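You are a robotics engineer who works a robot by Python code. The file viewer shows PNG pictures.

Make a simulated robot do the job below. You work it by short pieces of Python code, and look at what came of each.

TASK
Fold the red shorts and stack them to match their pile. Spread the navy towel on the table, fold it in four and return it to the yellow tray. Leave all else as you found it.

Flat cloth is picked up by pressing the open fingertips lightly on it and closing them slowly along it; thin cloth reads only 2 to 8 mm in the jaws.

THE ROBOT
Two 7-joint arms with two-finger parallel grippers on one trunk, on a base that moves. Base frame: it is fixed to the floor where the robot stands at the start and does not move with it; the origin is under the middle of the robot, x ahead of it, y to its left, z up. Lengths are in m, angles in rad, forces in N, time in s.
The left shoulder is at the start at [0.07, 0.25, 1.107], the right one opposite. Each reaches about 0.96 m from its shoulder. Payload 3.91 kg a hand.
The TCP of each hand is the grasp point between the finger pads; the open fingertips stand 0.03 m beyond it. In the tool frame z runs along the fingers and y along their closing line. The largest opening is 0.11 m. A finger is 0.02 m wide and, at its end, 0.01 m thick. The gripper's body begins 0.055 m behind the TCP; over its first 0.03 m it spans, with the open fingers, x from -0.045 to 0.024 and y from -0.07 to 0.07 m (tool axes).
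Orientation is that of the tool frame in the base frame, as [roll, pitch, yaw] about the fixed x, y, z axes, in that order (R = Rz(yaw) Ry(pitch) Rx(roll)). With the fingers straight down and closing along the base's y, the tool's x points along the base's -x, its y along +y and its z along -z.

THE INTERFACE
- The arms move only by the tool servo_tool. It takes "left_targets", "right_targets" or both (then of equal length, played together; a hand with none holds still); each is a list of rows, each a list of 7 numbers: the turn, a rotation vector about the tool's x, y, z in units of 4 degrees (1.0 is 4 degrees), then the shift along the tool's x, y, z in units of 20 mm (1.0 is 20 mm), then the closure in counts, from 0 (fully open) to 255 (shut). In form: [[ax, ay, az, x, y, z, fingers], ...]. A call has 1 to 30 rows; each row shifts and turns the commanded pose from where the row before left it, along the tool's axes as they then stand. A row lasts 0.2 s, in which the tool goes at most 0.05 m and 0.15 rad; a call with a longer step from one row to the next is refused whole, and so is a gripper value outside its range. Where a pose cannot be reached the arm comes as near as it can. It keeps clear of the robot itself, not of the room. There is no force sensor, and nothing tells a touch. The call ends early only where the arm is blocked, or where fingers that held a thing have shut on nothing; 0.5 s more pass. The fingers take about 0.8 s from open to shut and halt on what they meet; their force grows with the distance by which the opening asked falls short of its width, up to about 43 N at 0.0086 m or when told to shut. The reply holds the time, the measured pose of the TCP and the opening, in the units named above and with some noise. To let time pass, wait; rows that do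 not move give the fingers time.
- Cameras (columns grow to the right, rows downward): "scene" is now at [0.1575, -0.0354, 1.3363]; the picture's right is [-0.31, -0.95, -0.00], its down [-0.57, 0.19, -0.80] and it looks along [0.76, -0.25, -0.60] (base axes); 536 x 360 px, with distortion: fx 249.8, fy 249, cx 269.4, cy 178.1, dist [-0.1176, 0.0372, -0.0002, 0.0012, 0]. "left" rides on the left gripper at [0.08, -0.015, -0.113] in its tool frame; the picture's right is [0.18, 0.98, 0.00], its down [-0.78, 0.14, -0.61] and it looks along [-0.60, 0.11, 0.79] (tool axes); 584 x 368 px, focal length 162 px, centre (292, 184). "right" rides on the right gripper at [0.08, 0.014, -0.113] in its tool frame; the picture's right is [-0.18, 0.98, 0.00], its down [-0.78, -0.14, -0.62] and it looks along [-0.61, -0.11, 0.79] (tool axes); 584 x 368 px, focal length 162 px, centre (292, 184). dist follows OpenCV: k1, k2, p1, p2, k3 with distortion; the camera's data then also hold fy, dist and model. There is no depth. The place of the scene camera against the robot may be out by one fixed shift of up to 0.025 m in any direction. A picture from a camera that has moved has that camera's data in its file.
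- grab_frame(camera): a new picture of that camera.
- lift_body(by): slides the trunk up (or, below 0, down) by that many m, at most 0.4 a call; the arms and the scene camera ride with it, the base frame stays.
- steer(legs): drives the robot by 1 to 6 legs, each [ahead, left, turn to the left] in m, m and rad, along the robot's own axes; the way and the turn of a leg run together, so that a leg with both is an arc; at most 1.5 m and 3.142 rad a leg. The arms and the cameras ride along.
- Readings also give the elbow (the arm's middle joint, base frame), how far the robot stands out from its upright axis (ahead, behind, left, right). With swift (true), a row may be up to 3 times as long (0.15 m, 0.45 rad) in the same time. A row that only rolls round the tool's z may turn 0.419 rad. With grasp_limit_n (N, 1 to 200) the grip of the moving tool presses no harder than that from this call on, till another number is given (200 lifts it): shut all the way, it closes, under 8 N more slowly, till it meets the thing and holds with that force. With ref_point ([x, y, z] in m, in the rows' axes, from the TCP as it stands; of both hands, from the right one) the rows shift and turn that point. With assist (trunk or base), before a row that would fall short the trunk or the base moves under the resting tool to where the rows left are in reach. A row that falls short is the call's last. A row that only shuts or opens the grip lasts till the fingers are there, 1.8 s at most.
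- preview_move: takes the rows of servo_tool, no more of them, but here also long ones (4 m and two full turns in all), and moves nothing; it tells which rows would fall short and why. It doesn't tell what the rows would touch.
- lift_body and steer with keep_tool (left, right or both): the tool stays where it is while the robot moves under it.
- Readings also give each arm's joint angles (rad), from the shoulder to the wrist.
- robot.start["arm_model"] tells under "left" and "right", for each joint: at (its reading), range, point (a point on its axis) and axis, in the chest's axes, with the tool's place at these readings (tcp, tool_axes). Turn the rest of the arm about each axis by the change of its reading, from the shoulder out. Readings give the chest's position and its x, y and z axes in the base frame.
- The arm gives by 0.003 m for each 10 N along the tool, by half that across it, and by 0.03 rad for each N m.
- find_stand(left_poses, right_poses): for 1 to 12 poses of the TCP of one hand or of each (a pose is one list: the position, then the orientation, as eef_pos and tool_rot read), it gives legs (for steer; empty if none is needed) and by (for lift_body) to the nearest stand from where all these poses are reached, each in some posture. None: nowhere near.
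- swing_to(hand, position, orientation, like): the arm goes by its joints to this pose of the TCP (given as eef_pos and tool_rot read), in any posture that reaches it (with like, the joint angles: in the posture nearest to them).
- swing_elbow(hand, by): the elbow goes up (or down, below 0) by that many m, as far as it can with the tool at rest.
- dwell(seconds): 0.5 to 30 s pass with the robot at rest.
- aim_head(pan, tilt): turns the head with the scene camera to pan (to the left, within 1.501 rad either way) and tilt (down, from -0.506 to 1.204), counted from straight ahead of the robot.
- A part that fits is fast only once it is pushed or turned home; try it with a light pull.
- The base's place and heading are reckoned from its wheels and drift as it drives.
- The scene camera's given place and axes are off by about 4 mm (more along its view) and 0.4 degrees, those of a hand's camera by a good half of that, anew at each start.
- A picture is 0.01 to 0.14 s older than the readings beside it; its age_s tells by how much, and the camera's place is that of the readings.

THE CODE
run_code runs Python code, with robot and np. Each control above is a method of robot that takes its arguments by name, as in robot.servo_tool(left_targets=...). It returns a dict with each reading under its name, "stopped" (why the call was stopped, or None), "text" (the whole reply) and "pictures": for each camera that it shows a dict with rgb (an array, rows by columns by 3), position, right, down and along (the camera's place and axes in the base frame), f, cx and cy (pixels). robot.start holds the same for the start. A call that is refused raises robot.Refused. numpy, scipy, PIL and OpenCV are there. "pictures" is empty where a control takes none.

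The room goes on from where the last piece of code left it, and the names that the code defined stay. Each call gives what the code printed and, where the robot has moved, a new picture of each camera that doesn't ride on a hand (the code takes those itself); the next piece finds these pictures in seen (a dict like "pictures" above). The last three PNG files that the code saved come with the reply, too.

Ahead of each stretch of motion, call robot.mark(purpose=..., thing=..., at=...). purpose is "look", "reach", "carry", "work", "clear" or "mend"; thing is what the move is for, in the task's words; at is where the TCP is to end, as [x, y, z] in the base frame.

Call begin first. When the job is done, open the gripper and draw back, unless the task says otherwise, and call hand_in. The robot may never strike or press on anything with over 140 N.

Request:
begin()

```text
The code runs in /workdir/runs/start0.
time_s: 0.0
left_eef_pos: [0.4997, -0.007, 1.0369]
left_tool_rot: [3.136, -0.004, 3.137]
left_grip_width: 0.11
left_joint angles: [1.744, 0.321, -1.449, 1.796, -1.37, 1.709, -1.649]
left_elbow: [0.45, 0.357, 1.176]
right_eef_pos: [0.487, -0.3528, 1.0401]
right_tool_rot: [-3.141, -0.003, 3.136]
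right_grip_width: 0.11
right_joint angles: [2.044, 1.176, -1.784, 2.023, -1.312, 1.695, -2.295]
right_elbow: [0.225, -0.6119, 1.1811]
trunk travel left (down, up): [-0.542, 0.398]
robot x, y, heading: [-0.0008, 0.0017, -0.003]
stands out: [0.55, 0.29, 0.42, 0.69]
chest position: [0.0041, -0.0014, 1.1067]
chest axes: [[1.0, 0.0, -0.0037], [0.0, 1.0, 0.0013], [0.0037, -0.0013, 1.0]]
head pan, tilt: [-0.316, 0.644]
at 0 s; pictures: scene
```

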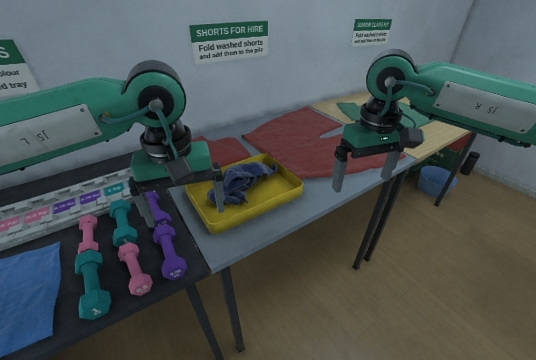

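```python
import cv2, json
from PIL import Image
print(robot.start.keys())
def save(name, rgb, s=2):
    im=Image.fromarray(np.asarray(rgb).astype(np.uint8))
    im=im.resize((int(im.width*s),int(im.height*s)),Image.LANCZOS); im.save(name)
p=robot.start['pictures']['scene']
print({k:v for k,v in p.items() if k!='rgb'})
save('s0.png',p['rgb'],3)
for c in ['left','right']:
    r=robot.grab_frame(camera=c)
    q=r['pictures'][c]
    print({k:v for k,v in q.items() if k!='rgb'})
    save(c+'.png',q['rgb'],2)
print(robot.start['arm_model'])
print(r['text'])
```

```text
dict_keys(['stopped', 'text', 'time_s', 'left_eef_pos', 'left_tool_rot', 'left_grip_width', 'left_joint angles', 'left_elbow', 'right_eef_pos', 'right_tool_rot', 'right_grip_width', 'right_joint angles', 'right_elbow', 'trunk travel left (down, up)', 'robot x, y, heading', 'stands out', 'chest position', 'chest axes', 'head pan, tilt', 'pictures', 'arm_model'])
{'position': array([ 0.1575, -0.0354,  1.3363]), 'right': array([-3.108e-01, -9.505e-01, -1.000e-04]), 'down': array([-0.574 ,  0.1878, -0.797 ]), 'along': array([ 0.7576, -0.2476, -0.6039]), 'f': 249.8, 'cx': 269.4, 'cy': 178.1, 'fy': 249.0, 'dist': array([-0.1176,  0.0372, -0.0002,  0.0012,  0.    ]), 'model': 'radial', 'age_s': 0.026}
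{'position': array([ 0.4195, -0.0214,  1.1499]), 'right': array([-0.1741,  0.9847,  0.005 ]), 'down': array([0.7783, 0.1345, 0.6133]), 'along': array([ 0.6032,  0.1107, -0.7898]), 'f': 161.5, 'cx': 292.0, 'cy': 184.0, 'age_s': 0.042}
{'position': array([ 0.4073, -0.3376,  1.1535]), 'right': array([ 1.824e-01,  9.833e-01, -2.000e-04]), 'down': array([ 0.7763, -0.1439,  0.6137]), 'along': array([ 0.6034, -0.112 , -0.7895]), 'f': 161.5, 'cx': 292.0, 'cy': 184.0, 'age_s': 0.042}
{'left': {'at': [1.74358, 0.32132, -1.44827, 1.79507, -1.36939, 1.7085, -1.64864], 'range': [[-1.15192, 2.96706], [-0.40143, 2.56563], [-2.56563, 2.56563], [0.03491, 2.51327], [-2.86234, 2.86234], [-2.00713, 2.00713], [-3.00197, 3.00197]], 'point': [[0.0659, 0.1759, 0.0003], [0.0659, 0.2515, 0.0002], [0.178, 0.2894, 0.0202], [0.4453, 0.3591, 0.0702], [0.4734, 0.244, 0.0903], [0.4915, -0.0046, 0.1243], [0.4917, -0.0045, 0.0693]], 'axis': [[0.0, -1.0, 0.0013], [-0.1755, 0.0013, 0.9845], [-0.9341, -0.316, -0.1661], [0.2122, -0.1173, -0.9702], [-0.0721, 0.9882, -0.1352], [0.9973, 0.0732, 0.0031], [-0.003, -0.0024, 1.0]], 'slides': [False, False, False, False, False, False, False], 'tcp': [0.4921, -0.0041, -0.0657], 'tool_axes': [[-1.0, 0.0045, -0.003], [0.0045, 1.0, 0.0024], [0.003, 0.0024, -1.0]]}, 'right': {'at': [2.04291, 1.1767, -1.7832, 2.02214, -1.31266, 1.69506, -2.29476], 'range': [[-1.15192, 2.96706], [-0.40143, 2.56563], [-2.56563, 2.56563], [0.03491, 2.51327], [-2.86234, 2.86234], [-2.00713, 2.00713], [-3.00197, 3.00197]], 'point': [[0.0659, -0.1729, 0.0008], [0.0659, -0.2485, 0.0009], [0.1069, -0.3593, 0.0222], [0.2205, -0.6102, 0.0763], [0.3126, -0.5359, 0.0963], [0.4786, -0.3495, 0.1279], [0.4789, -0.3496, 0.0729]], 'axis': [[0.0, -1.0, 0.0013], [0.4581, -0.0012, -0.8889], [0.3413, -0.9231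, 0.1771], [-0.2746, 0.0823, 0.958], [0.66, 0.7407, 0.1256], [-0.7462, 0.6657, -0.0047], [0.0045, -0.0019, -1.0]], 'slides': [False, False, False, False, False, False, False], 'tcp': [0.4795, -0.3499, -0.0621], 'tool_axes': [[-1.0, 0.0046, -0.0045], [0.0046, 1.0, -0.0019], [0.0045, -0.0019, -1.0]]}}
taken
at 0 s; pictures: s0.png, left.png, right.png
```

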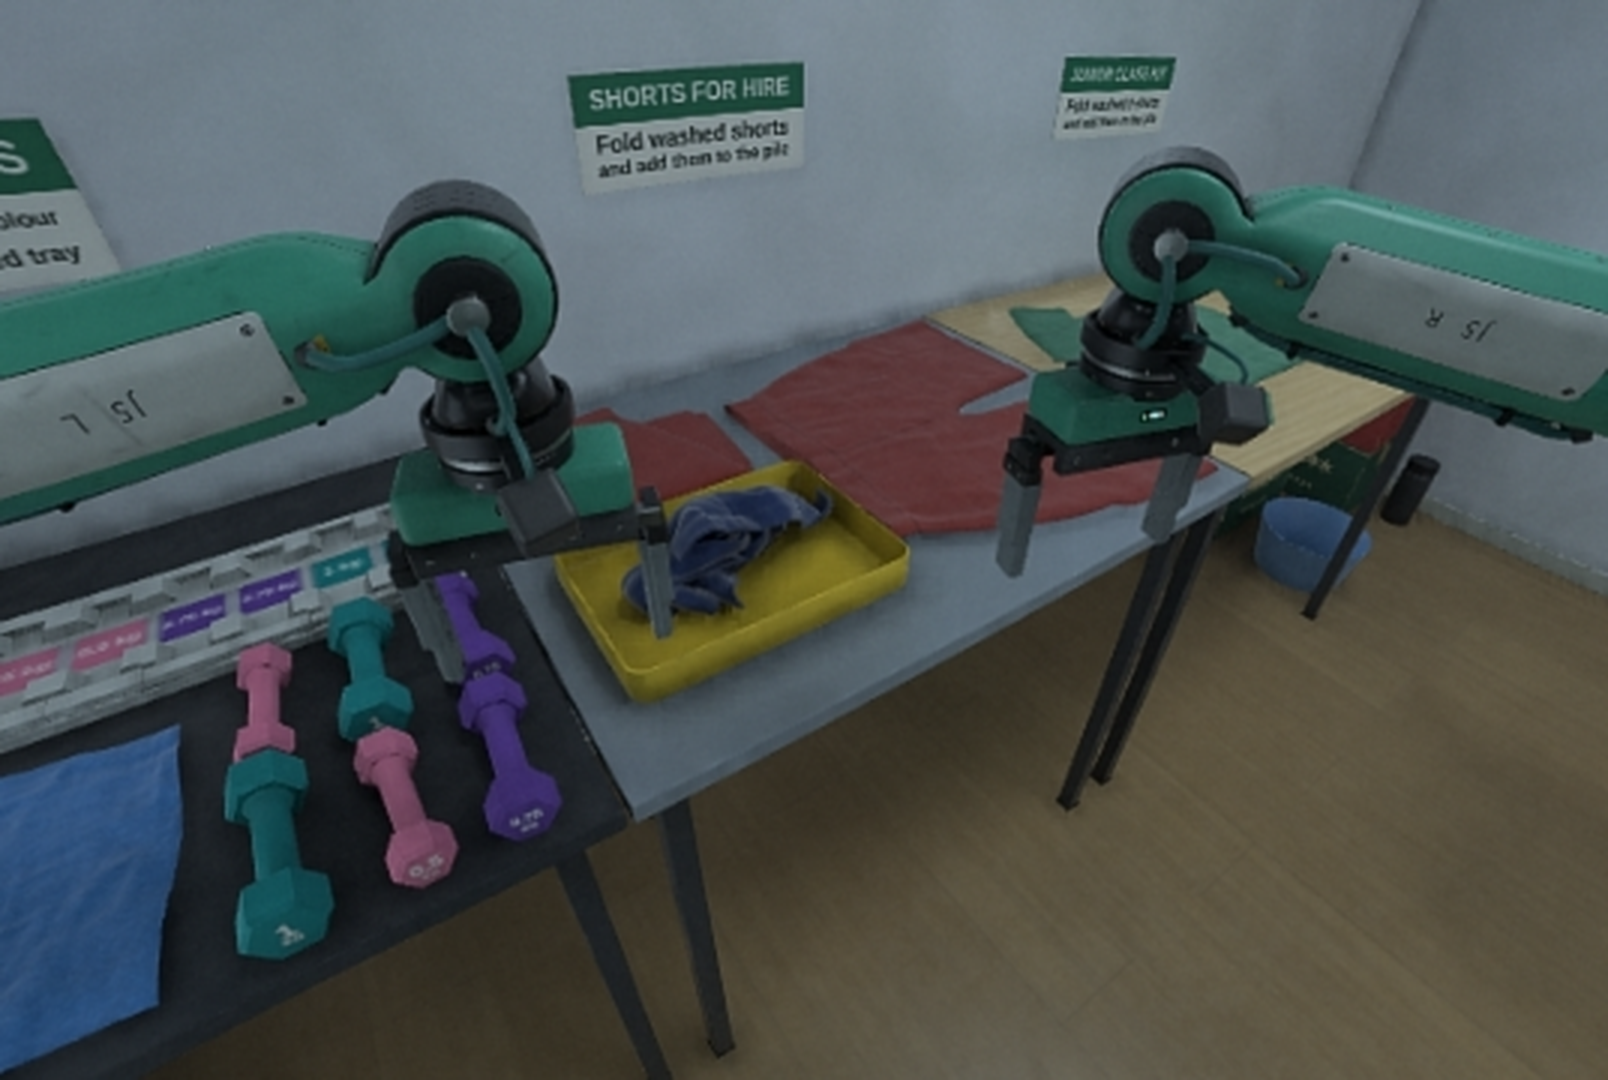

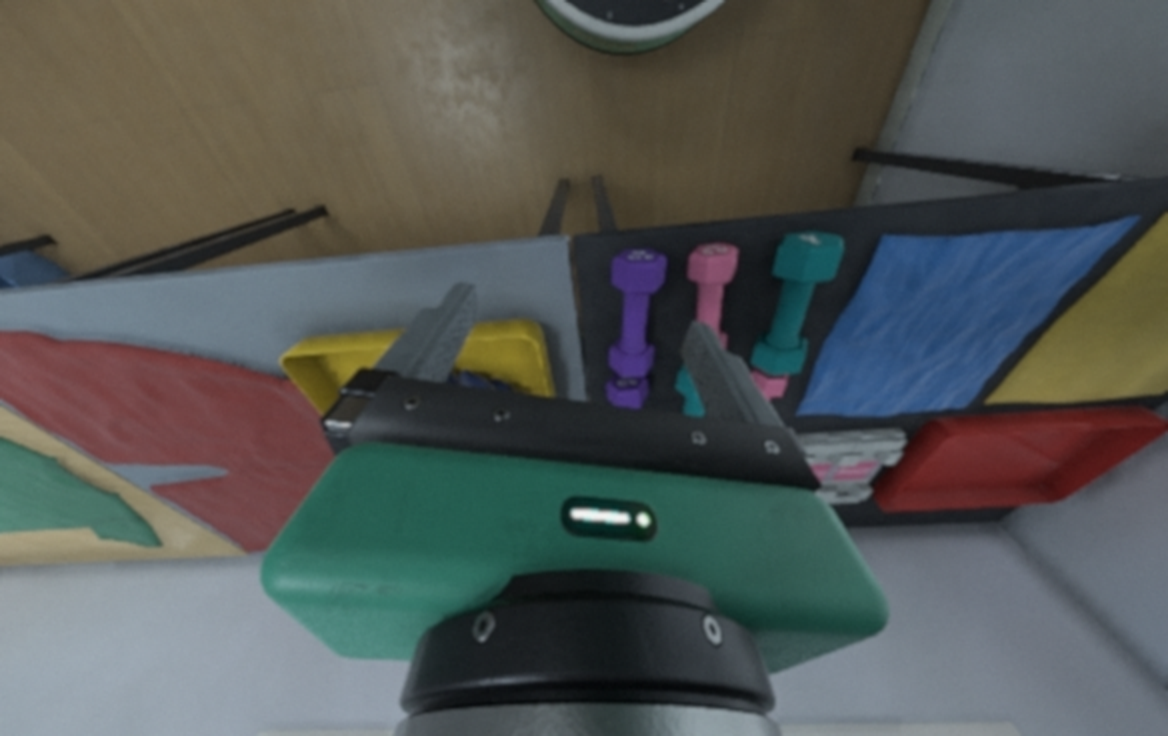

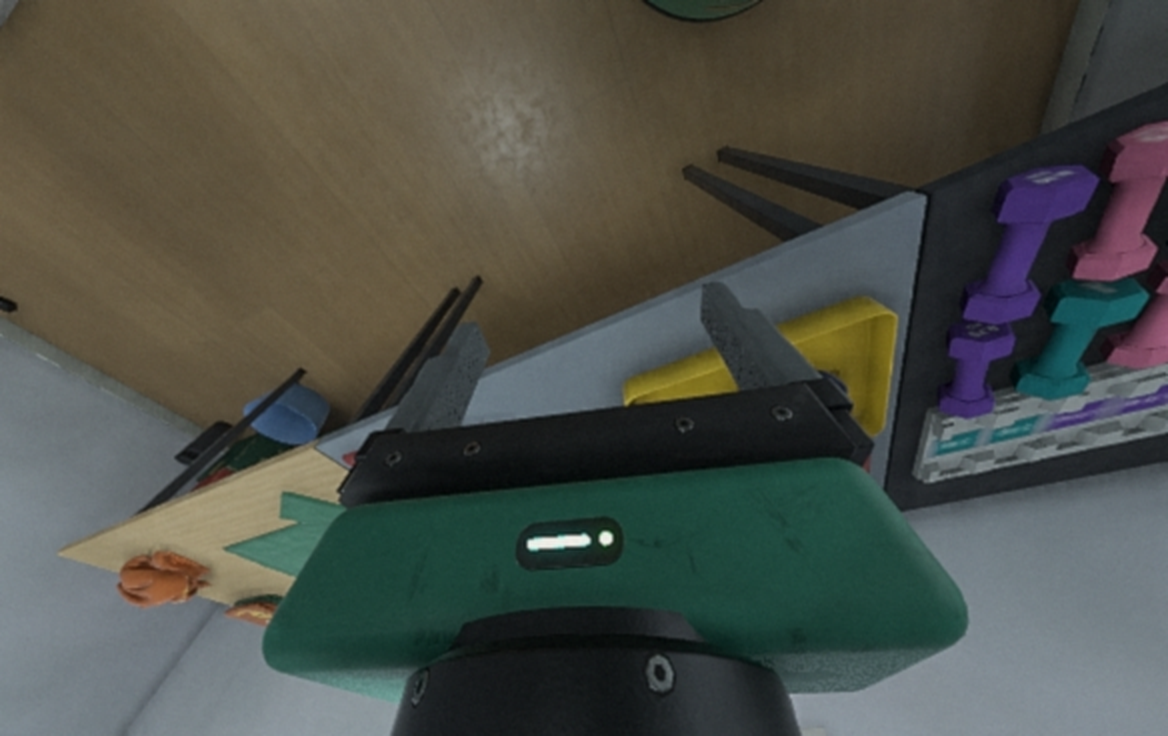

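```python
from scipy.spatial.transform import Rotation as Rot
def ray(p,u,v):
    if 'dist' in p and p['dist'] is not None:
        K=np.array([[p['f'],0,p['cx']],[0,p.get('fy',p['f']),p['cy']],[0,0,1]])
        x,y=cv2.undistortPointsIter(np.array([[[u,v]]],float),K,np.array(p['dist'],float),None,None,(3,100,1e-9))[0,0]
    else:
        x=(u-p['cx'])/p['f']; y=(v-p['cy'])/p['f']
    d=x*np.array(p['right'])+y*np.array(p['down'])+np.array(p['along'])
    return np.array(p['position']),d/np.linalg.norm(d)
def onz(p,u,v,z):
    o,d=ray(p,u,v); return o+d*(z-o[2])/d[2]
def tri(obs):
    A=np.zeros((3,3));b=np.zeros(3);rs=[]
    for p,u,v in obs:
        o,d=ray(p,u,v);M=np.eye(3)-np.outer(d,d);A+=M;b+=M@o;rs.append((o,M))
    X=np.linalg.solve(A,b)
    return X,[round(float(np.linalg.norm(M@(X-o))),4) for o,M in rs]
def proj(p,X):
    X=np.atleast_2d(np.array(X,float))-np.array(p['position'])
    z=X@np.array(p['along']); x=X@np.array(p['right'])/z; y=X@np.array(p['down'])/z
    if 'dist' in p and p['dist'] is not None:
        k1,k2,p1,p2,k3=p['dist']; r2=x*x+y*y; g=1+k1*r2+k2*r2*r2+k3*r2**3
        x,y=x*g+2*p1*x*y+p2*(r2+2*x*x), y*g+p1*(r2+2*y*y)+2*p2*x*y
    u=p['f']*x+p['cx']; v=p.get('fy',p['f'])*y+p['cy']
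    u=np.where(z>0.01,u,-1e4); v=np.where(z>0.01,v,-1e4)
    return np.stack([u,v],1)
S0=robot.start['pictures']['scene']
L0=robot.grab_frame(camera='left')['pictures']['left']
R0=robot.grab_frame(camera='right')['pictures']['right']
np.set_printoptions(precision=4,suppress=True,linewidth=150)
def px(a,s): return ((a[0]+.5)/s-.5,(a[1]+.5)/s-.5)
print(tri([(S0,*px((635,810),3)),(L0,*px((570,237),2)),(R0,*px((925,196),2))]))
print(tri([(L0,*px((570,237),2)),(R0,*px((925,196),2))]))
print('tray rim FR',tri([(S0,*px((908,548),3)),(L0,*px((282,358),2)),(R0,*px((625,385),2))]))
print('tray rim FL',tri([(S0,*px((632,676),3)),(L0,*px((540,325),2)),(R0,*px((893,314),2))]))
print('crotch',tri([(S0,*px((958,408),3)),(L0,*px((228,472),2))]))
print('far hem',tri([(S0,*px((922,321),3)),(L0,*px((246,550),2))]))
```

```text
(array([ 0.5267, -0.0121,  0.7912]), [0.0066, 0.0076, 0.0042])
(array([ 0.5245, -0.0177,  0.7956]), [0.0046, 0.0046])
tray rim FR (array([ 0.701 , -0.3309,  0.8413]), [0.0161, 0.0006, 0.0155])
tray rim FL (array([ 0.6271, -0.033 ,  0.8346]), [0.0107, 0.0168, 0.01])
crotch (array([ 1.0097, -0.5433,  0.8232]), [0.0101, 0.0101])
far hem (array([ 1.3037, -0.6255,  0.8366]), [0.0122, 0.0122])
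at 0 s; pictures: none, as the robot has not moved
```

```python
def topdown(p,z,xr,yr,res=0.002,name=None,grid=0.1,rot=0.0,org=(0,0),gain=1.0):
    # up = +x, left = +y (in frame rotated by rot about org)
    xs=np.arange(xr[1],xr[0],-res); ys=np.arange(yr[1],yr[0],-res)
    X,Y=np.meshgrid(xs,ys,indexing='ij')
    c,s=np.cos(rot),np.sin(rot)
    P=np.stack([org[0]+c*X.ravel()-s*Y.ravel(),org[1]+s*X.ravel()+c*Y.ravel(),np.full(X.size,z)],1)
    uv=proj(p,P).astype(np.float32)
    if 'dist' in p:
        Q=P-p['position']; zz=Q@p['along']; r=np.hypot(Q@p['right'],Q@p['down'])/np.maximum(zz,1e-3); uv[r>1.8]=-1e4
    im=cv2.remap(np.asarray(p['rgb']).astype(np.uint8),uv[:,0].reshape(X.shape),uv[:,1].reshape(X.shape),cv2.INTER_CUBIC)
    im=np.clip(im.astype(float)*gain,0,255).astype(np.uint8)
    raw=im.copy()
    if grid:
        ov=im.copy()
        for gx in np.arange(np.ceil(xr[0]/grid)*grid,xr[1],grid):
            r=int(round((xr[1]-gx)/res)); cv2.line(ov,(0,r),(im.shape[1],r),(255,255,255),1)
        for gy in np.arange(np.ceil(yr[0]/grid)*grid,yr[1],grid):
            cc=int(round((yr[1]-gy)/res)); cv2.line(ov,(cc,0),(cc,im.shape[0]),(255,255,255),1)
        im=cv2.addWeighted(ov,0.3,im,0.7,0)
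        for gx in np.arange(np.ceil(xr[0]/grid)*grid,xr[1],grid):
            r=int(round((xr[1]-gx)/res)); cv2.putText(im,'%.2f'%gx,(2,r-2),0,0.4,(255,255,0),1)
        for gy in np.arange(np.ceil(yr[0]/grid)*grid,yr[1],grid):
            cc=int(round((yr[1]-gy)/res)); cv2.putText(im,'%.2f'%gy,(cc+2,12),0,0.4,(255,255,0),1)
    if name: Image.fromarray(im).save(name)
    return raw
topdown(S0,0.795,(0.3,1.6),(-1.4,0.5),0.0015,'t0.png',gain=1.4)
topdown(L0,0.795,(0.3,1.6),(-1.4,0.5),0.0015,'t1.png',gain=1.4);
```

```text
at 0 s; pictures: t0.png, t1.png
```

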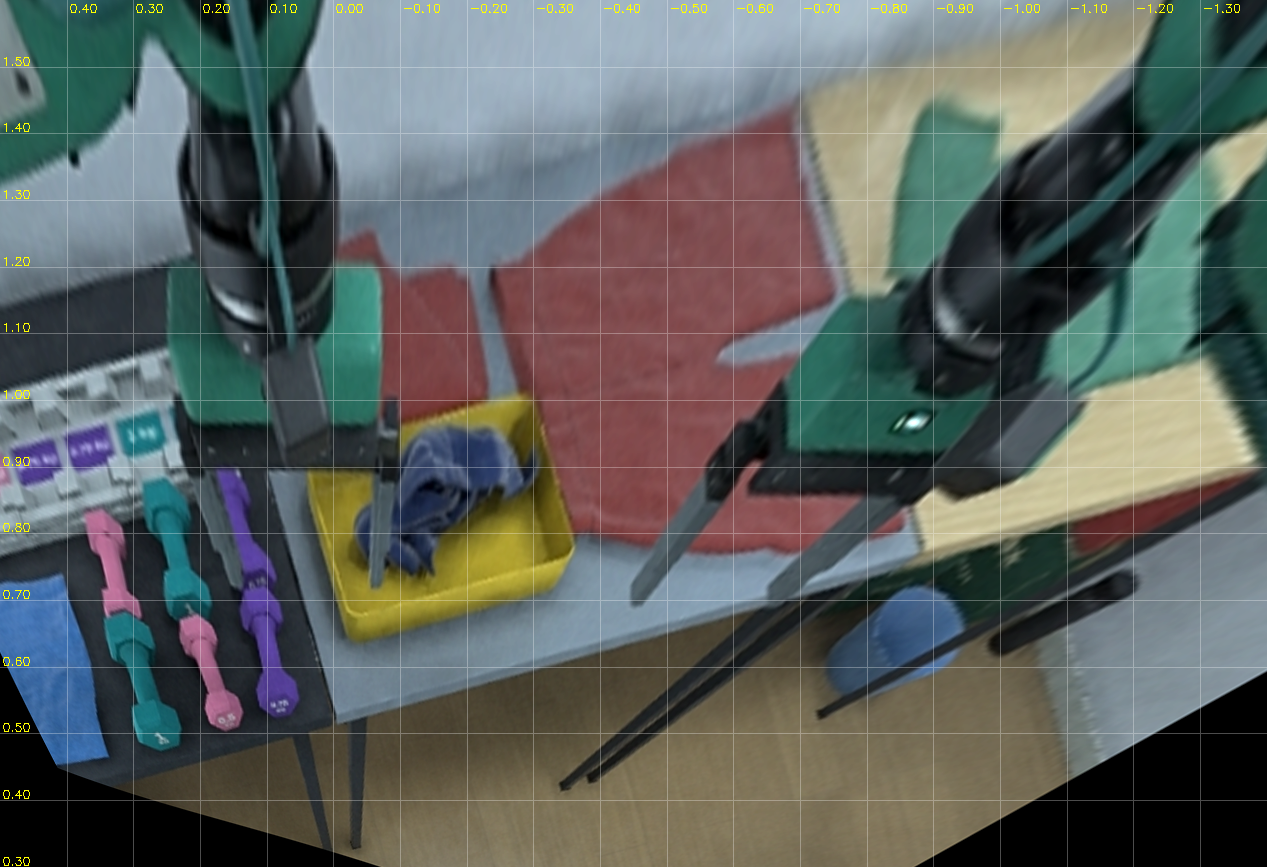

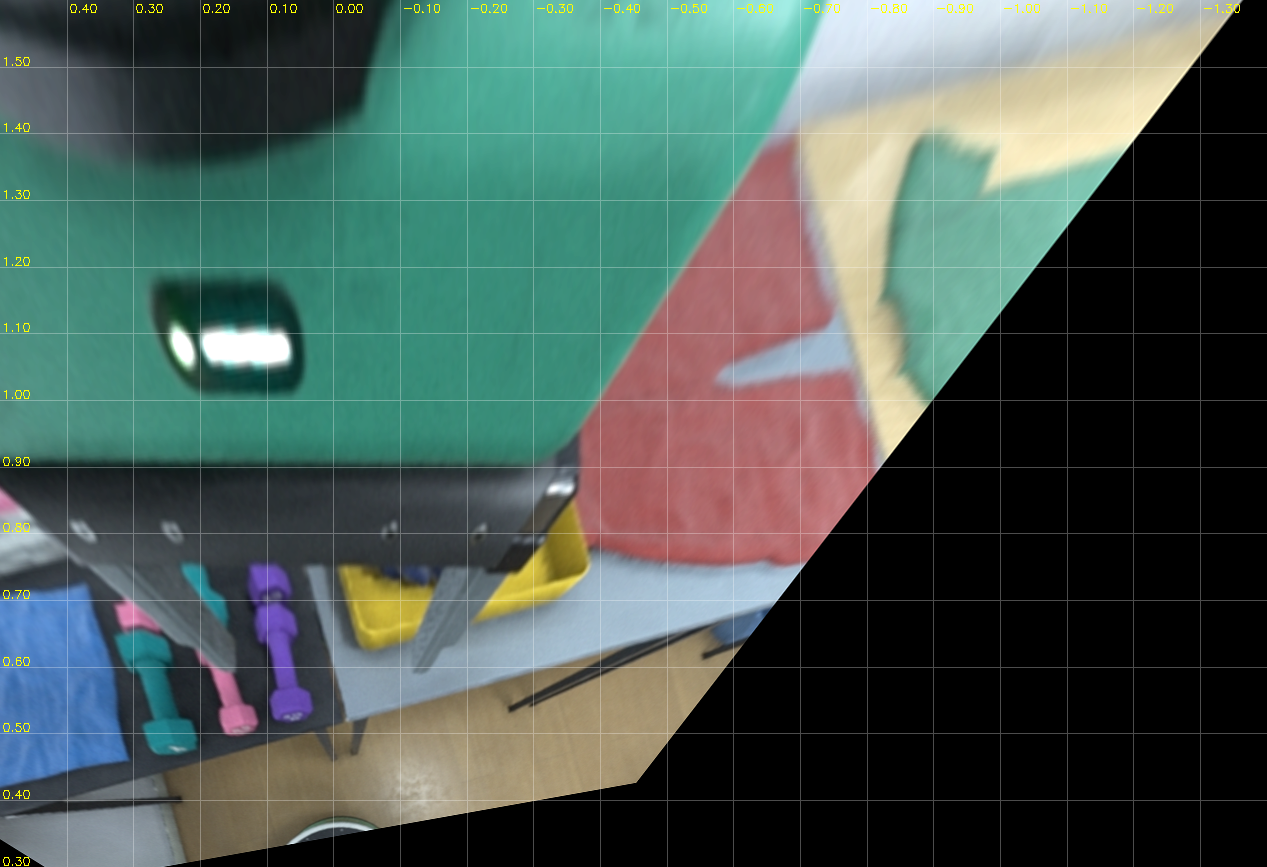

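```python
def Rm(rpy): return Rot.from_euler('xyz',rpy).as_matrix()
ST=dict(robot.start)
def pose(h,st=None):
    st=st or ST
    return np.array(st[h+'_eef_pos'],float),Rm(st[h+'_tool_rot'])
im=cv2.resize(np.asarray(S0['rgb']),None,fx=6,fy=6,interpolation=cv2.INTER_CUBIC)
im=np.clip(im*1.5,0,255).astype(np.uint8)
for h in ['left','right']:
    p,R=pose(h)
    for s in (1,-1):
        for dx in (-.01,.01):
            for dy in (0.055,0.065):
                uv=proj(S0,p+R@np.array([dx,s*dy,0.03]))[0]
                cv2.circle(im,(int((uv[0]+.5)*6),int((uv[1]+.5)*6)),3,(255,0,0),-1)
Image.fromarray(np.hstack([im[1000:1500,750:1450],im[800:1300,1850:2550]])).save('a.png')
print(robot.preview_move(left_targets=[[0,0,5,2,0,0,0],[0,0,5,2,0,0,0]]))
```

```text
{'stopped': None, 'text': 'every row is in reach', 'every row is in reach': '', 'pictures': {}}
at 0 s; pictures: scene, a.png
```

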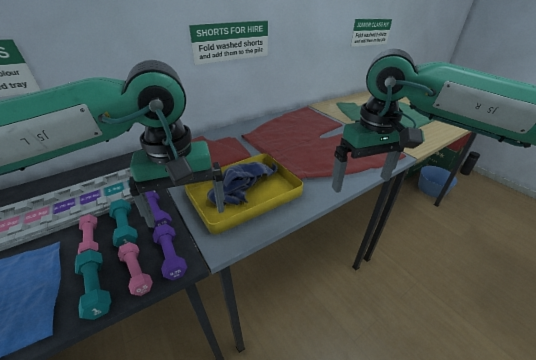

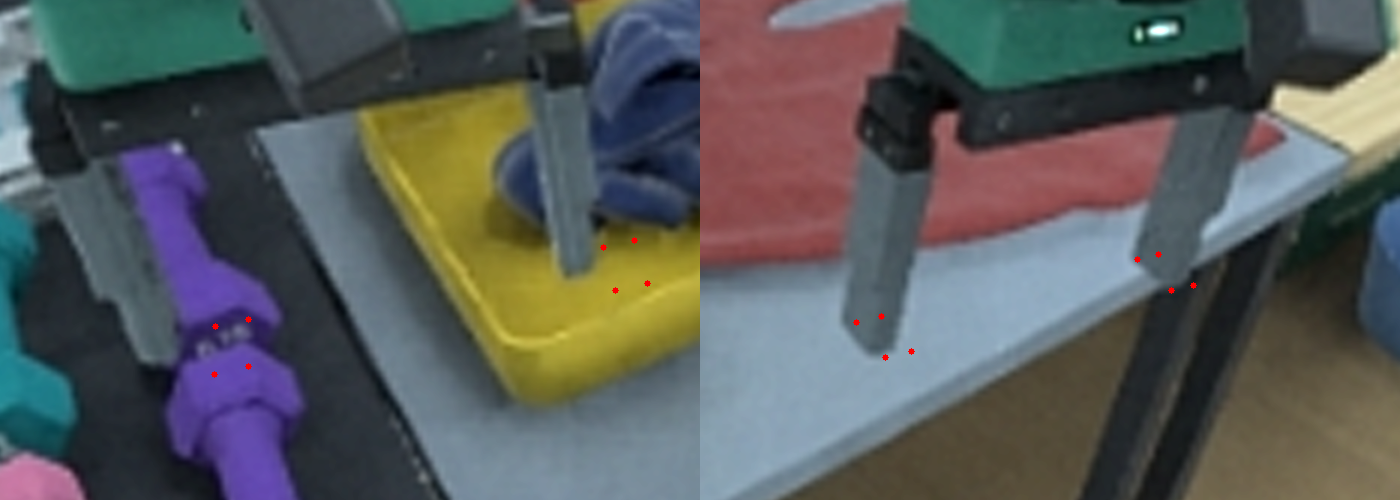

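```python
from scipy.optimize import least_squares
obs=[('left',1,(160+750,348+1000)),('left',-1,(573+750,256+1000)),('right',1,(870-700+1850,336+800)),('right',-1,(1162-700+1850,266+800))]
def shifted(p,d):
    q=dict(p); q['position']=np.array(p['position'])+d; return q
def res(d):
    q=shifted(S0,d); out=[]
    for h,s,uv in obs:
        p,R=pose(h); out+=list(proj(q,p+R@np.array([0,s*.06,.03]))[0]-np.array(px(uv,6)))
    return np.array(out)
r=least_squares(res,np.zeros(3)); print(r.x,r.fun); D0=r.x
S0c=shifted(S0,D0)
print(tri([(S0c,*px((635,810),3)),(L0,*px((570,237),2)),(R0,*px((925,196),2))]))
print('tray rim FR',tri([(S0c,*px((908,548),3)),(L0,*px((282,358),2)),(R0,*px((625,385),2))]))
print('tray rim FL',tri([(S0c,*px((632,676),3)),(L0,*px((540,325),2)),(R0,*px((893,314),2))]))
print('crotch',tri([(S0c,*px((958,408),3)),(L0,*px((228,472),2))]))
print('far hem',tri([(S0c,*px((922,321),3)),(L0,*px((246,550),2))]))
print('FR',tri([(S0c,*px((1249,476),3)),(R0,*px((313,446),2))]))
topdown(S0c,0.795,(-0.1,0.85),(-1.05,0.15),0.001,'t0.png',gain=1.4,rot=0.274,org=(0.522,-0.017));
```

```text
[ 0.0116 -0.0158 -0.0159] [ 0.0596  0.0837  0.2503  1.3028 -0.4392 -1.0466  0.0914 -0.5203]
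(array([ 0.5238, -0.0203,  0.7987]), [0.0025, 0.0055, 0.0043])
tray rim FR (array([ 0.6995, -0.3335,  0.8407]), [0.0122, 0.0026, 0.0133])
tray rim FL (array([ 0.6222, -0.0404,  0.8397]), [0.0048, 0.015, 0.0104])
crotch (array([ 1.0278, -0.5616,  0.8082]), [0.006, 0.006])
far hem (array([ 1.3225, -0.6421,  0.8237]), [0.0063, 0.0063])
FR (array([ 0.6896, -0.7663,  0.867 ]), [0.0031, 0.0031])
at 0 s; pictures: t0.png
```

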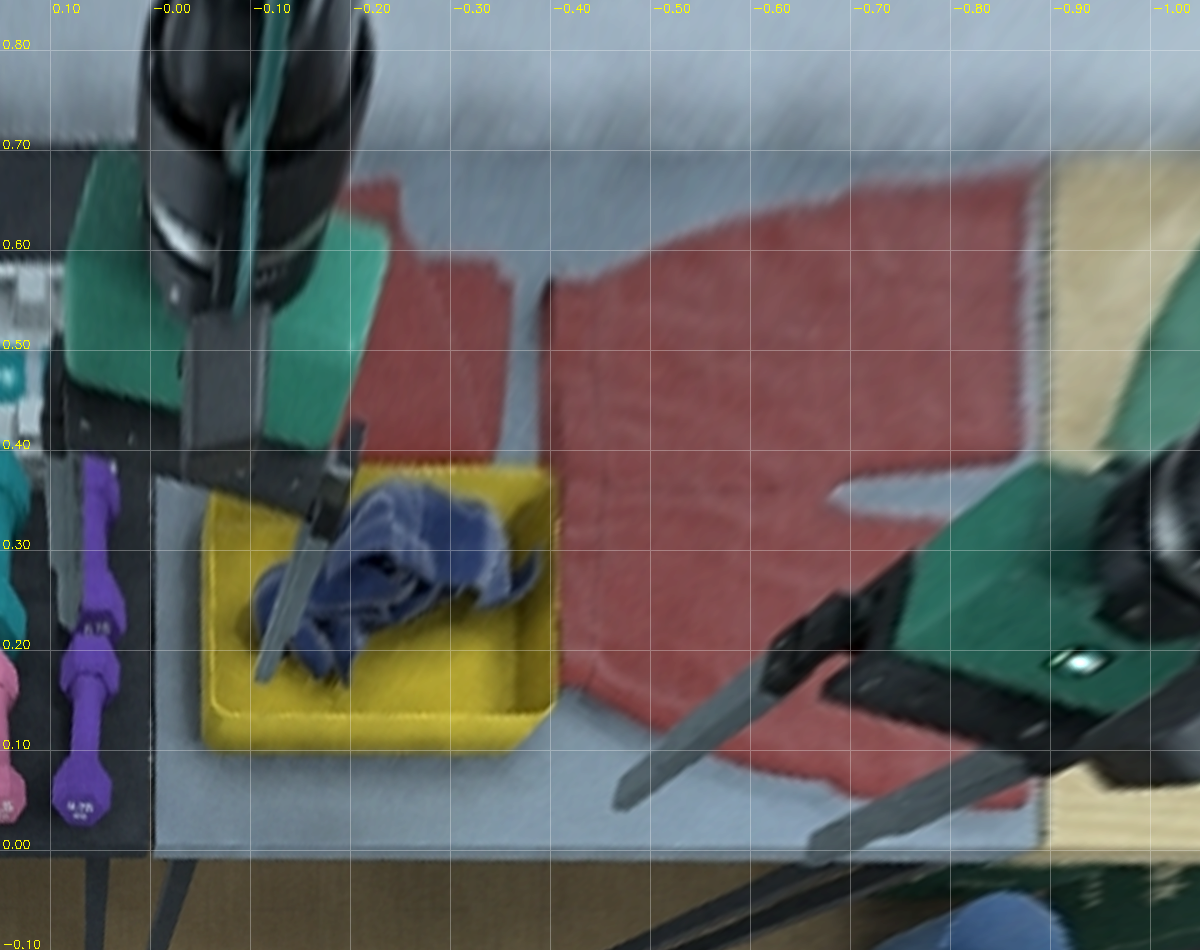

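```python
TH=0.274; ORG=np.array([0.522,-0.017]); ZT=0.797
def T2B(u,w,z=None):
    c,s=np.cos(TH),np.sin(TH); p=ORG+np.array([c*u-s*w,s*u+c*w])
    return p if z is None else np.array([p[0],p[1],z])
def B2T(p):
    c,s=np.cos(TH),np.sin(TH); d=np.array(p[:2])-ORG
    return np.array([c*d[0]+s*d[1],-s*d[0]+c*d[1]]+list(p[2:3]))
def upd(r):
    for k,v in r.items():
        if k not in('pictures','text'): ST[k]=v
    if r.get('stopped'): print('STOPPED:',r['stopped'])
    return r
robot.mark(purpose='look',thing='room between the trunk and the table',at=list(ST['left_eef_pos']))
r=upd(robot.aim_head(pan=0.0,tilt=1.1)); print(r['text'])
```

```text
time_s: 1.3
left_eef_pos: [0.5002, -0.0068, 1.037]
left_tool_rot: [3.136, -0.005, 3.137]
left_grip_width: 0.11
left_joint angles: [1.744, 0.321, -1.449, 1.792, -1.368, 1.71, -1.651]
left_elbow: [0.45, 0.357, 1.176]
right_eef_pos: [0.4875, -0.3526, 1.0398]
right_tool_rot: [3.14, -0.003, 3.136]
right_grip_width: 0.11
right_joint angles: [2.042, 1.176, -1.784, 2.021, -1.312, 1.695, -2.295]
right_elbow: [0.225, -0.6119, 1.1811]
trunk travel left (down, up): [-0.542, 0.398]
robot x, y, heading: [-0.0008, 0.0017, -0.003]
stands out: [0.55, 0.29, 0.42, 0.69]
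chest position: [0.0041, -0.0014, 1.1068]
chest axes: [[1.0, 0.0, -0.0037], [0.0, 1.0, 0.0013], [0.0037, -0.0013, 1.0]]
head pan, tilt: [-0.002, 1.1]
at 1 s; pictures: scene
```

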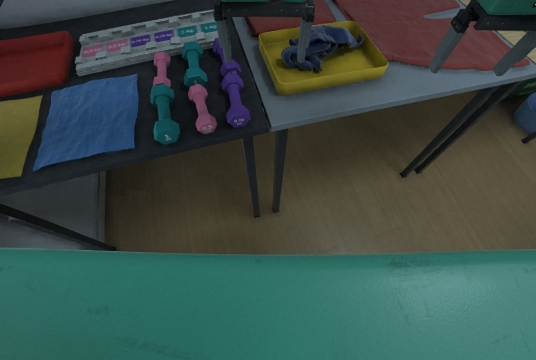

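```python
S1=seen['scene']; print({k:v for k,v in S1.items() if k!='rgb'})
S1c=shifted(S1,D0)
for z in (1.25,1.2,1.15,1.0,0.8,0.3): print(z,onz(S1c,269,254,z))
save('a.png',np.clip(S1['rgb']*1.5,0,255),3)
for z in (0.3,0.2,0.1): print('base',z,onz(L0,312,26,z))
def Rtool(yaw=0.0,tilt=0.0,roll=0.0):
    # fingers down; yaw in the table frame; tilt>0 : fingers point forward (about closing line)
    return Rot.from_euler('z',TH+yaw).as_matrix()@Rot.from_euler('y',-tilt).as_matrix()@Rot.from_euler('x',roll).as_matrix()@np.diag([-1.,1,-1])
def P6(p,R): return [float(x) for x in p]+[float(x) for x in Rot.from_matrix(R).as_euler('xyz')]
for t in (0,0.35,0.6):
    print(t,robot.find_stand(left_poses=[P6(T2B(.55,-.43,.82),Rtool(0,t)),P6(T2B(.18,-.43,.82),Rtool(0,t))],right_poses=[P6(T2B(.64,-.84,.82),Rtool(0,t)),P6(T2B(.08,-.84,.82),Rtool(0,t))])['text'])
```

```text
{'position': array([ 0.1299, -0.0019,  1.2941]), 'right': array([-0.0016, -1.    , -0.0013]), 'down': array([-0.8924,  0.002 , -0.4512]), 'along': array([ 0.4512,  0.0005, -0.8924]), 'f': 249.8, 'cx': 269.4, 'cy': 178.1, 'fy': 249.0, 'dist': array([-0.1176,  0.0372, -0.0002,  0.0012,  0.    ]), 'model': 'radial', 'age_s': 0.033}
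1.25 [ 0.1463 -0.0176  1.25  ]
1.2 [ 0.1548 -0.0175  1.2   ]
1.15 [ 0.1634 -0.0174  1.15  ]
1.0 [ 0.189 -0.017  1.   ]
0.8 [ 0.2231 -0.0164  0.8   ]
0.3 [ 0.3085 -0.015   0.3   ]
base 0.3 [0.3095 0.0404 0.3   ]
base 0.2 [0.2966 0.0477 0.2   ]
base 0.1 [0.2836 0.055  0.1   ]
0 legs: [[0.675, -0.45, 0.0], [0.0, 0.0, 0.262]]
by: 0.2
0.35 legs: [[0.675, -0.45, 0.0], [0.0, 0.0, 0.262]]
by: 0.2
0.6 legs: [[0.675, -0.525, 0.0]]
by: 0.2
at 1 s; pictures: scene, a.png
```

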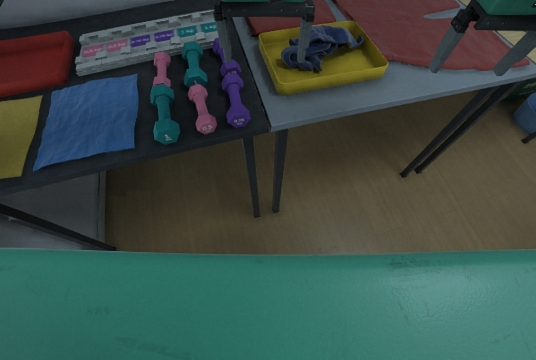

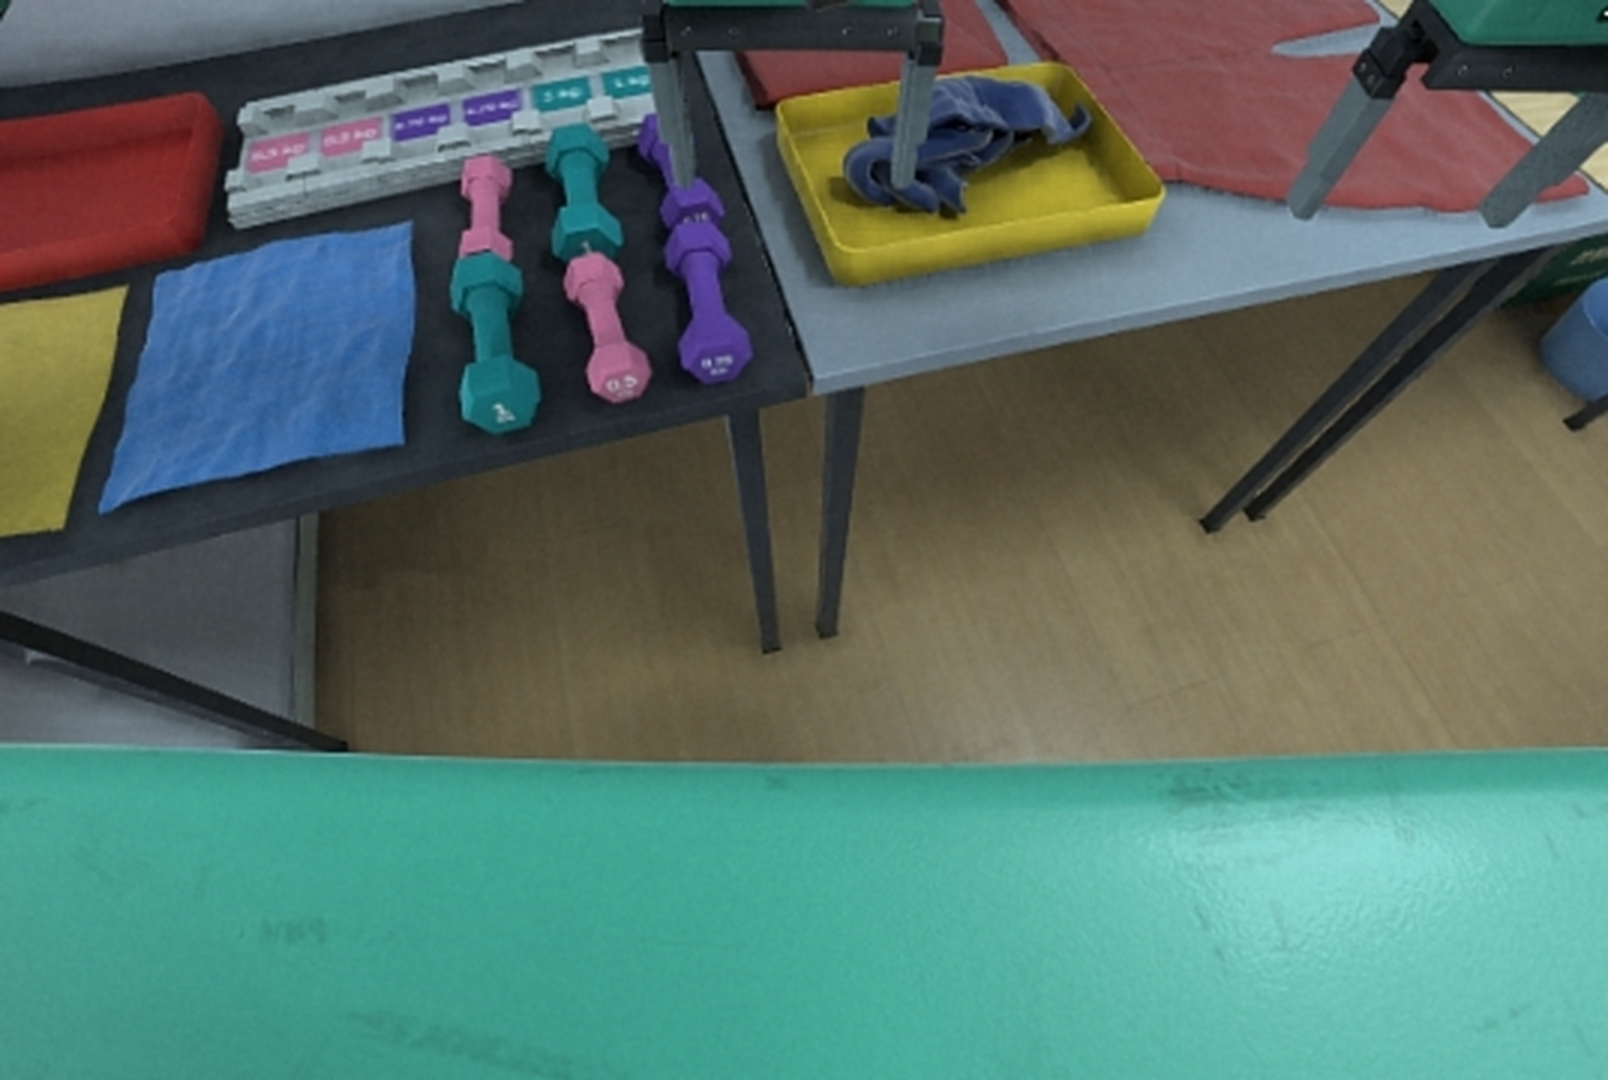

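```python
AM=robot.start['arm_model']
def fk(h,q,full=False):
    m=AM[h]; R=np.eye(3); t=np.zeros(3); pts=[]; axs=[]
    for i in range(7):
        a=np.array(m['axis'][i]);a=a/np.linalg.norm(a);p=np.array(m['point'][i])
        pts.append(R@p+t); axs.append(R@a)
        Ri=Rot.from_rotvec(a*(q[i]-m['at'][i])).as_matrix()
        t=t+R@(p-Ri@p); R=R@Ri
    P=R@np.array(m['tcp'])+t; Rt=R@np.array(m['tool_axes']).T
    return (P,Rt,np.array(pts),np.array(axs)) if full else (P,Rt)
def chest_at(u,w,z,yaw=0):
    return T2B(u,w,z),Rot.from_euler('z',TH+yaw).as_matrix()
def chest_now():
    return np.array(ST['chest position']),np.array(ST['chest axes']).T
def ik(h,p,R,ch,q0=None):
    pc=ch[1].T@(p-ch[0]); Rc=ch[1].T@R
    rg=np.array(AM[h]['range']); q0=np.clip(np.array(q0 if q0 is not None else ST[h+'_joint angles']),rg[:,0]+.031,rg[:,1]-.031)
    def f(q):
        P,Rt=fk(h,q); return np.r_[P-pc,0.3*Rot.from_matrix(Rt@Rc.T).as_rotvec(),0.002*(q-q0)]
    r=least_squares(f,q0,bounds=(rg[:,0]+.03,rg[:,1]-.03),max_nfev=60)
    return r.x,np.linalg.norm(r.fun[:3]),np.linalg.norm(r.fun[3:6])/.3
for h in ('left','right'):
    P,Rt,pts,_=fk(h,AM[h]['at'],True); print(np.linalg.norm(pts[3]-pts[1]),np.linalg.norm(pts[5]-pts[3]),np.linalg.norm(P-pts[5]))
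for ub in (-0.28,-0.24,-0.2):
  for zc in (1.107,1.2,1.3):
    ch=chest_at(ub,-0.6,zc); out=[]
    for t in (0,0.3,0.5,0.7):
        q,e,er=ik('right',T2B(.65,-.84,.82),Rtool(0,t),ch); q2,e2,er2=ik('left',T2B(.55,-.43,.82),Rtool(0,t),ch)
        out.append((t,round(e,3),round(er,2),round(q[3],2),'|',round(e2,3),round(er2,2),round(q2[3],2)))
    print(ub,zc,[' '.join(map(str,o)) for o in out])
```

```text
0.40052730244017065 0.37059268746158497 0.19000160525637672
0.4005161794484712 0.3704627646606336 0.190002552614432
-0.28 1.107 ['0 0.072 0.15 0.22 | 0.002 0.01 0.13', '0.3 0.034 0.07 0.22 | 0.0 0.0 0.83', '0.5 0.01 0.02 0.22 | 0.0 0.0 1.04', '0.7 0.0 0.0 0.51 | 0.0 0.0 1.18']
-0.28 1.2 ['0 0.085 0.17 0.2 | 0.015 0.03 0.12', '0.3 0.049 0.09 0.2 | 0.0 0.0 0.68', '0.5 0.027 0.04 0.18 | 0.0 0.0 0.9', '0.7 0.007 0.01 0.15 | 0.0 0.0 1.04']
-0.28 1.3 ['0 0.107 0.2 0.18 | 0.038 0.07 0.11', '0.3 0.075 0.12 0.17 | 0.001 0.0 0.14', '0.5 0.056 0.07 0.14 | 0.0 0.0 0.61', '0.7 0.04 0.03 0.11 | 0.0 0.0 0.77']
-0.24 1.107 ['0 0.044 0.09 0.24 | 0.0 0.0 0.72', '0.3 0.005 0.01 0.26 | 0.0 0.0 1.08', '0.5 0.0 0.0 0.65 | 0.0 0.0 1.24', '0.7 0.0 0.0 0.86 | 0.0 0.0 1.36']
-0.24 1.2 ['0 0.056 0.12 0.22 | 0.0 0.0 0.54', '0.3 0.019 0.03 0.23 | 0.0 0.0 0.96', '0.5 0.0 0.0 0.38 | 0.0 0.0 1.12', '0.7 0.0 0.0 0.67 | 0.0 0.0 1.24']
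-0.24 1.3 ['0 0.078 0.15 0.2 | 0.01 0.02 0.11', '0.3 0.044 0.07 0.18 | 0.0 0.0 0.71', '0.5 0.023 0.03 0.16 | 0.0 0.0 0.9', '0.7 0.006 0.01 0.11 | 0.0 0.0 1.01']
-0.2 1.107 ['0 0.016 0.04 0.28 | 0.0 0.0 1.0', '0.3 0.0 0.0 0.71 | 0.0 0.0 1.28', '0.5 0.0 0.0 0.95 | 0.0 0.0 1.42', '0.7 0.0 0.0 1.1 | 0.0 0.0 1.52']
-0.2 1.2 ['0 0.028 0.06 0.25 | 0.0 0.0 0.87', '0.3 0.0 0.0 0.52 | 0.0 0.0 1.17', '0.5 0.0 0.0 0.8 | 0.0 0.0 1.31', '0.7 0.0 0.0 0.95 | 0.0 0.0 1.4']
-0.2 1.3 ['0 0.05 0.1 0.22 | 0.0 0.0 0.6', '0.3 0.014 0.02 0.21 | 0.0 0.0 0.97', '0.5 0.0 0.0 0.43 | 0.0 0.0 1.11', '0.7 0.0 0.0 0.66 | 0.0 0.0 1.2']
at 1 s; pictures: none, as the robot has not moved
```

```python
def leg_to(xy,hd):
    x,y,h=ST['robot x, y, heading']; d=np.array(xy)-[x,y]; c,s=np.cos(h),np.sin(h)
    d=np.array([c*d[0]+s*d[1],-s*d[0]+c*d[1]]); a=hd-h
    if abs(a)>1e-4:
        V=np.array([[np.sin(a),-(1-np.cos(a))],[1-np.cos(a),np.sin(a)]])/a; d=np.linalg.solve(V,d)
    return [float(d[0]),float(d[1]),float(a)]
lg=leg_to(T2B(-0.245,-0.58),TH); print(lg,T2B(-0.245,-0.58))
robot.mark(purpose='reach',thing='red shorts',at=list(T2B(0.255,-0.585,1.037)))
r=upd(robot.steer(legs=[lg])); print(r['text'])
robot.mark(purpose='look',thing='pile of red shorts',at=list(ST['left_eef_pos']))
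r=upd(robot.aim_head(pan=0.15,tilt=0.75))
def grab(c):
    p=robot.grab_frame(camera=c)['pictures'][c]
    if c=='scene':
        h=ST['robot x, y, heading'][2]; p=shifted(p,Rot.from_euler('z',h).as_matrix()@D0)
    return p
def tv(p,name,z=None,ur=(-0.05,0.75),wr=(-1.0,0.1),res=0.001,gain=1.5,grid=0.1):
    return topdown(p,ZT if z is None else z,ur,wr,res,name,grid,TH,ORG,gain)
def sv(p,name,s=3,gain=1.5,flip=False):
    a=np.clip(np.asarray(p['rgb'])*gain,0,255)
    save(name,a[::-1,::-1] if flip else a,s)
S2=grab('scene'); sv(S2,'a.png'); tv(S2,'b.png'); L2=grab('left'); R2=grab('right'); sv(L2,'c.png',2,1.3,True)
print(B2T(ST['robot x, y, heading'][:2]))
```

```text
[0.35403213590183447, -0.699656261919594, 0.277] [ 0.4431 -0.6417]
time_s: 6.1
left_eef_pos: [0.9159, -0.5123, 1.0374]
left_tool_rot: [3.137, -0.005, -2.885]
left_grip_width: 0.11
left_joint angles: [1.744, 0.321, -1.449, 1.794, -1.368, 1.71, -1.649]
left_elbow: [0.7741, -0.1739, 1.176]
right_eef_pos: [0.9927, -0.8499, 1.0398]
right_tool_rot: [3.14, -0.004, -2.887]
right_grip_width: 0.11
right_joint angles: [2.042, 1.176, -1.782, 2.021, -1.311, 1.695, -2.295]
right_elbow: [0.8059, -1.1681, 1.1809]
trunk travel left (down, up): [-0.542, 0.398]
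robot x, y, heading: [0.4313, -0.6329, 0.256]
stands out: [0.55, 0.29, 0.42, 0.69]
chest position: [0.4355, -0.635, 1.1067]
chest axes: [[0.9663, 0.2574, -0.0035], [-0.2574, 0.9663, 0.0012], [0.0037, -0.0002, 1.0]]
head pan, tilt: [-0.002, 1.1]
[-0.2539 -0.5683]
at 7 s; pictures: scene, a.png, b.png, c.png
```

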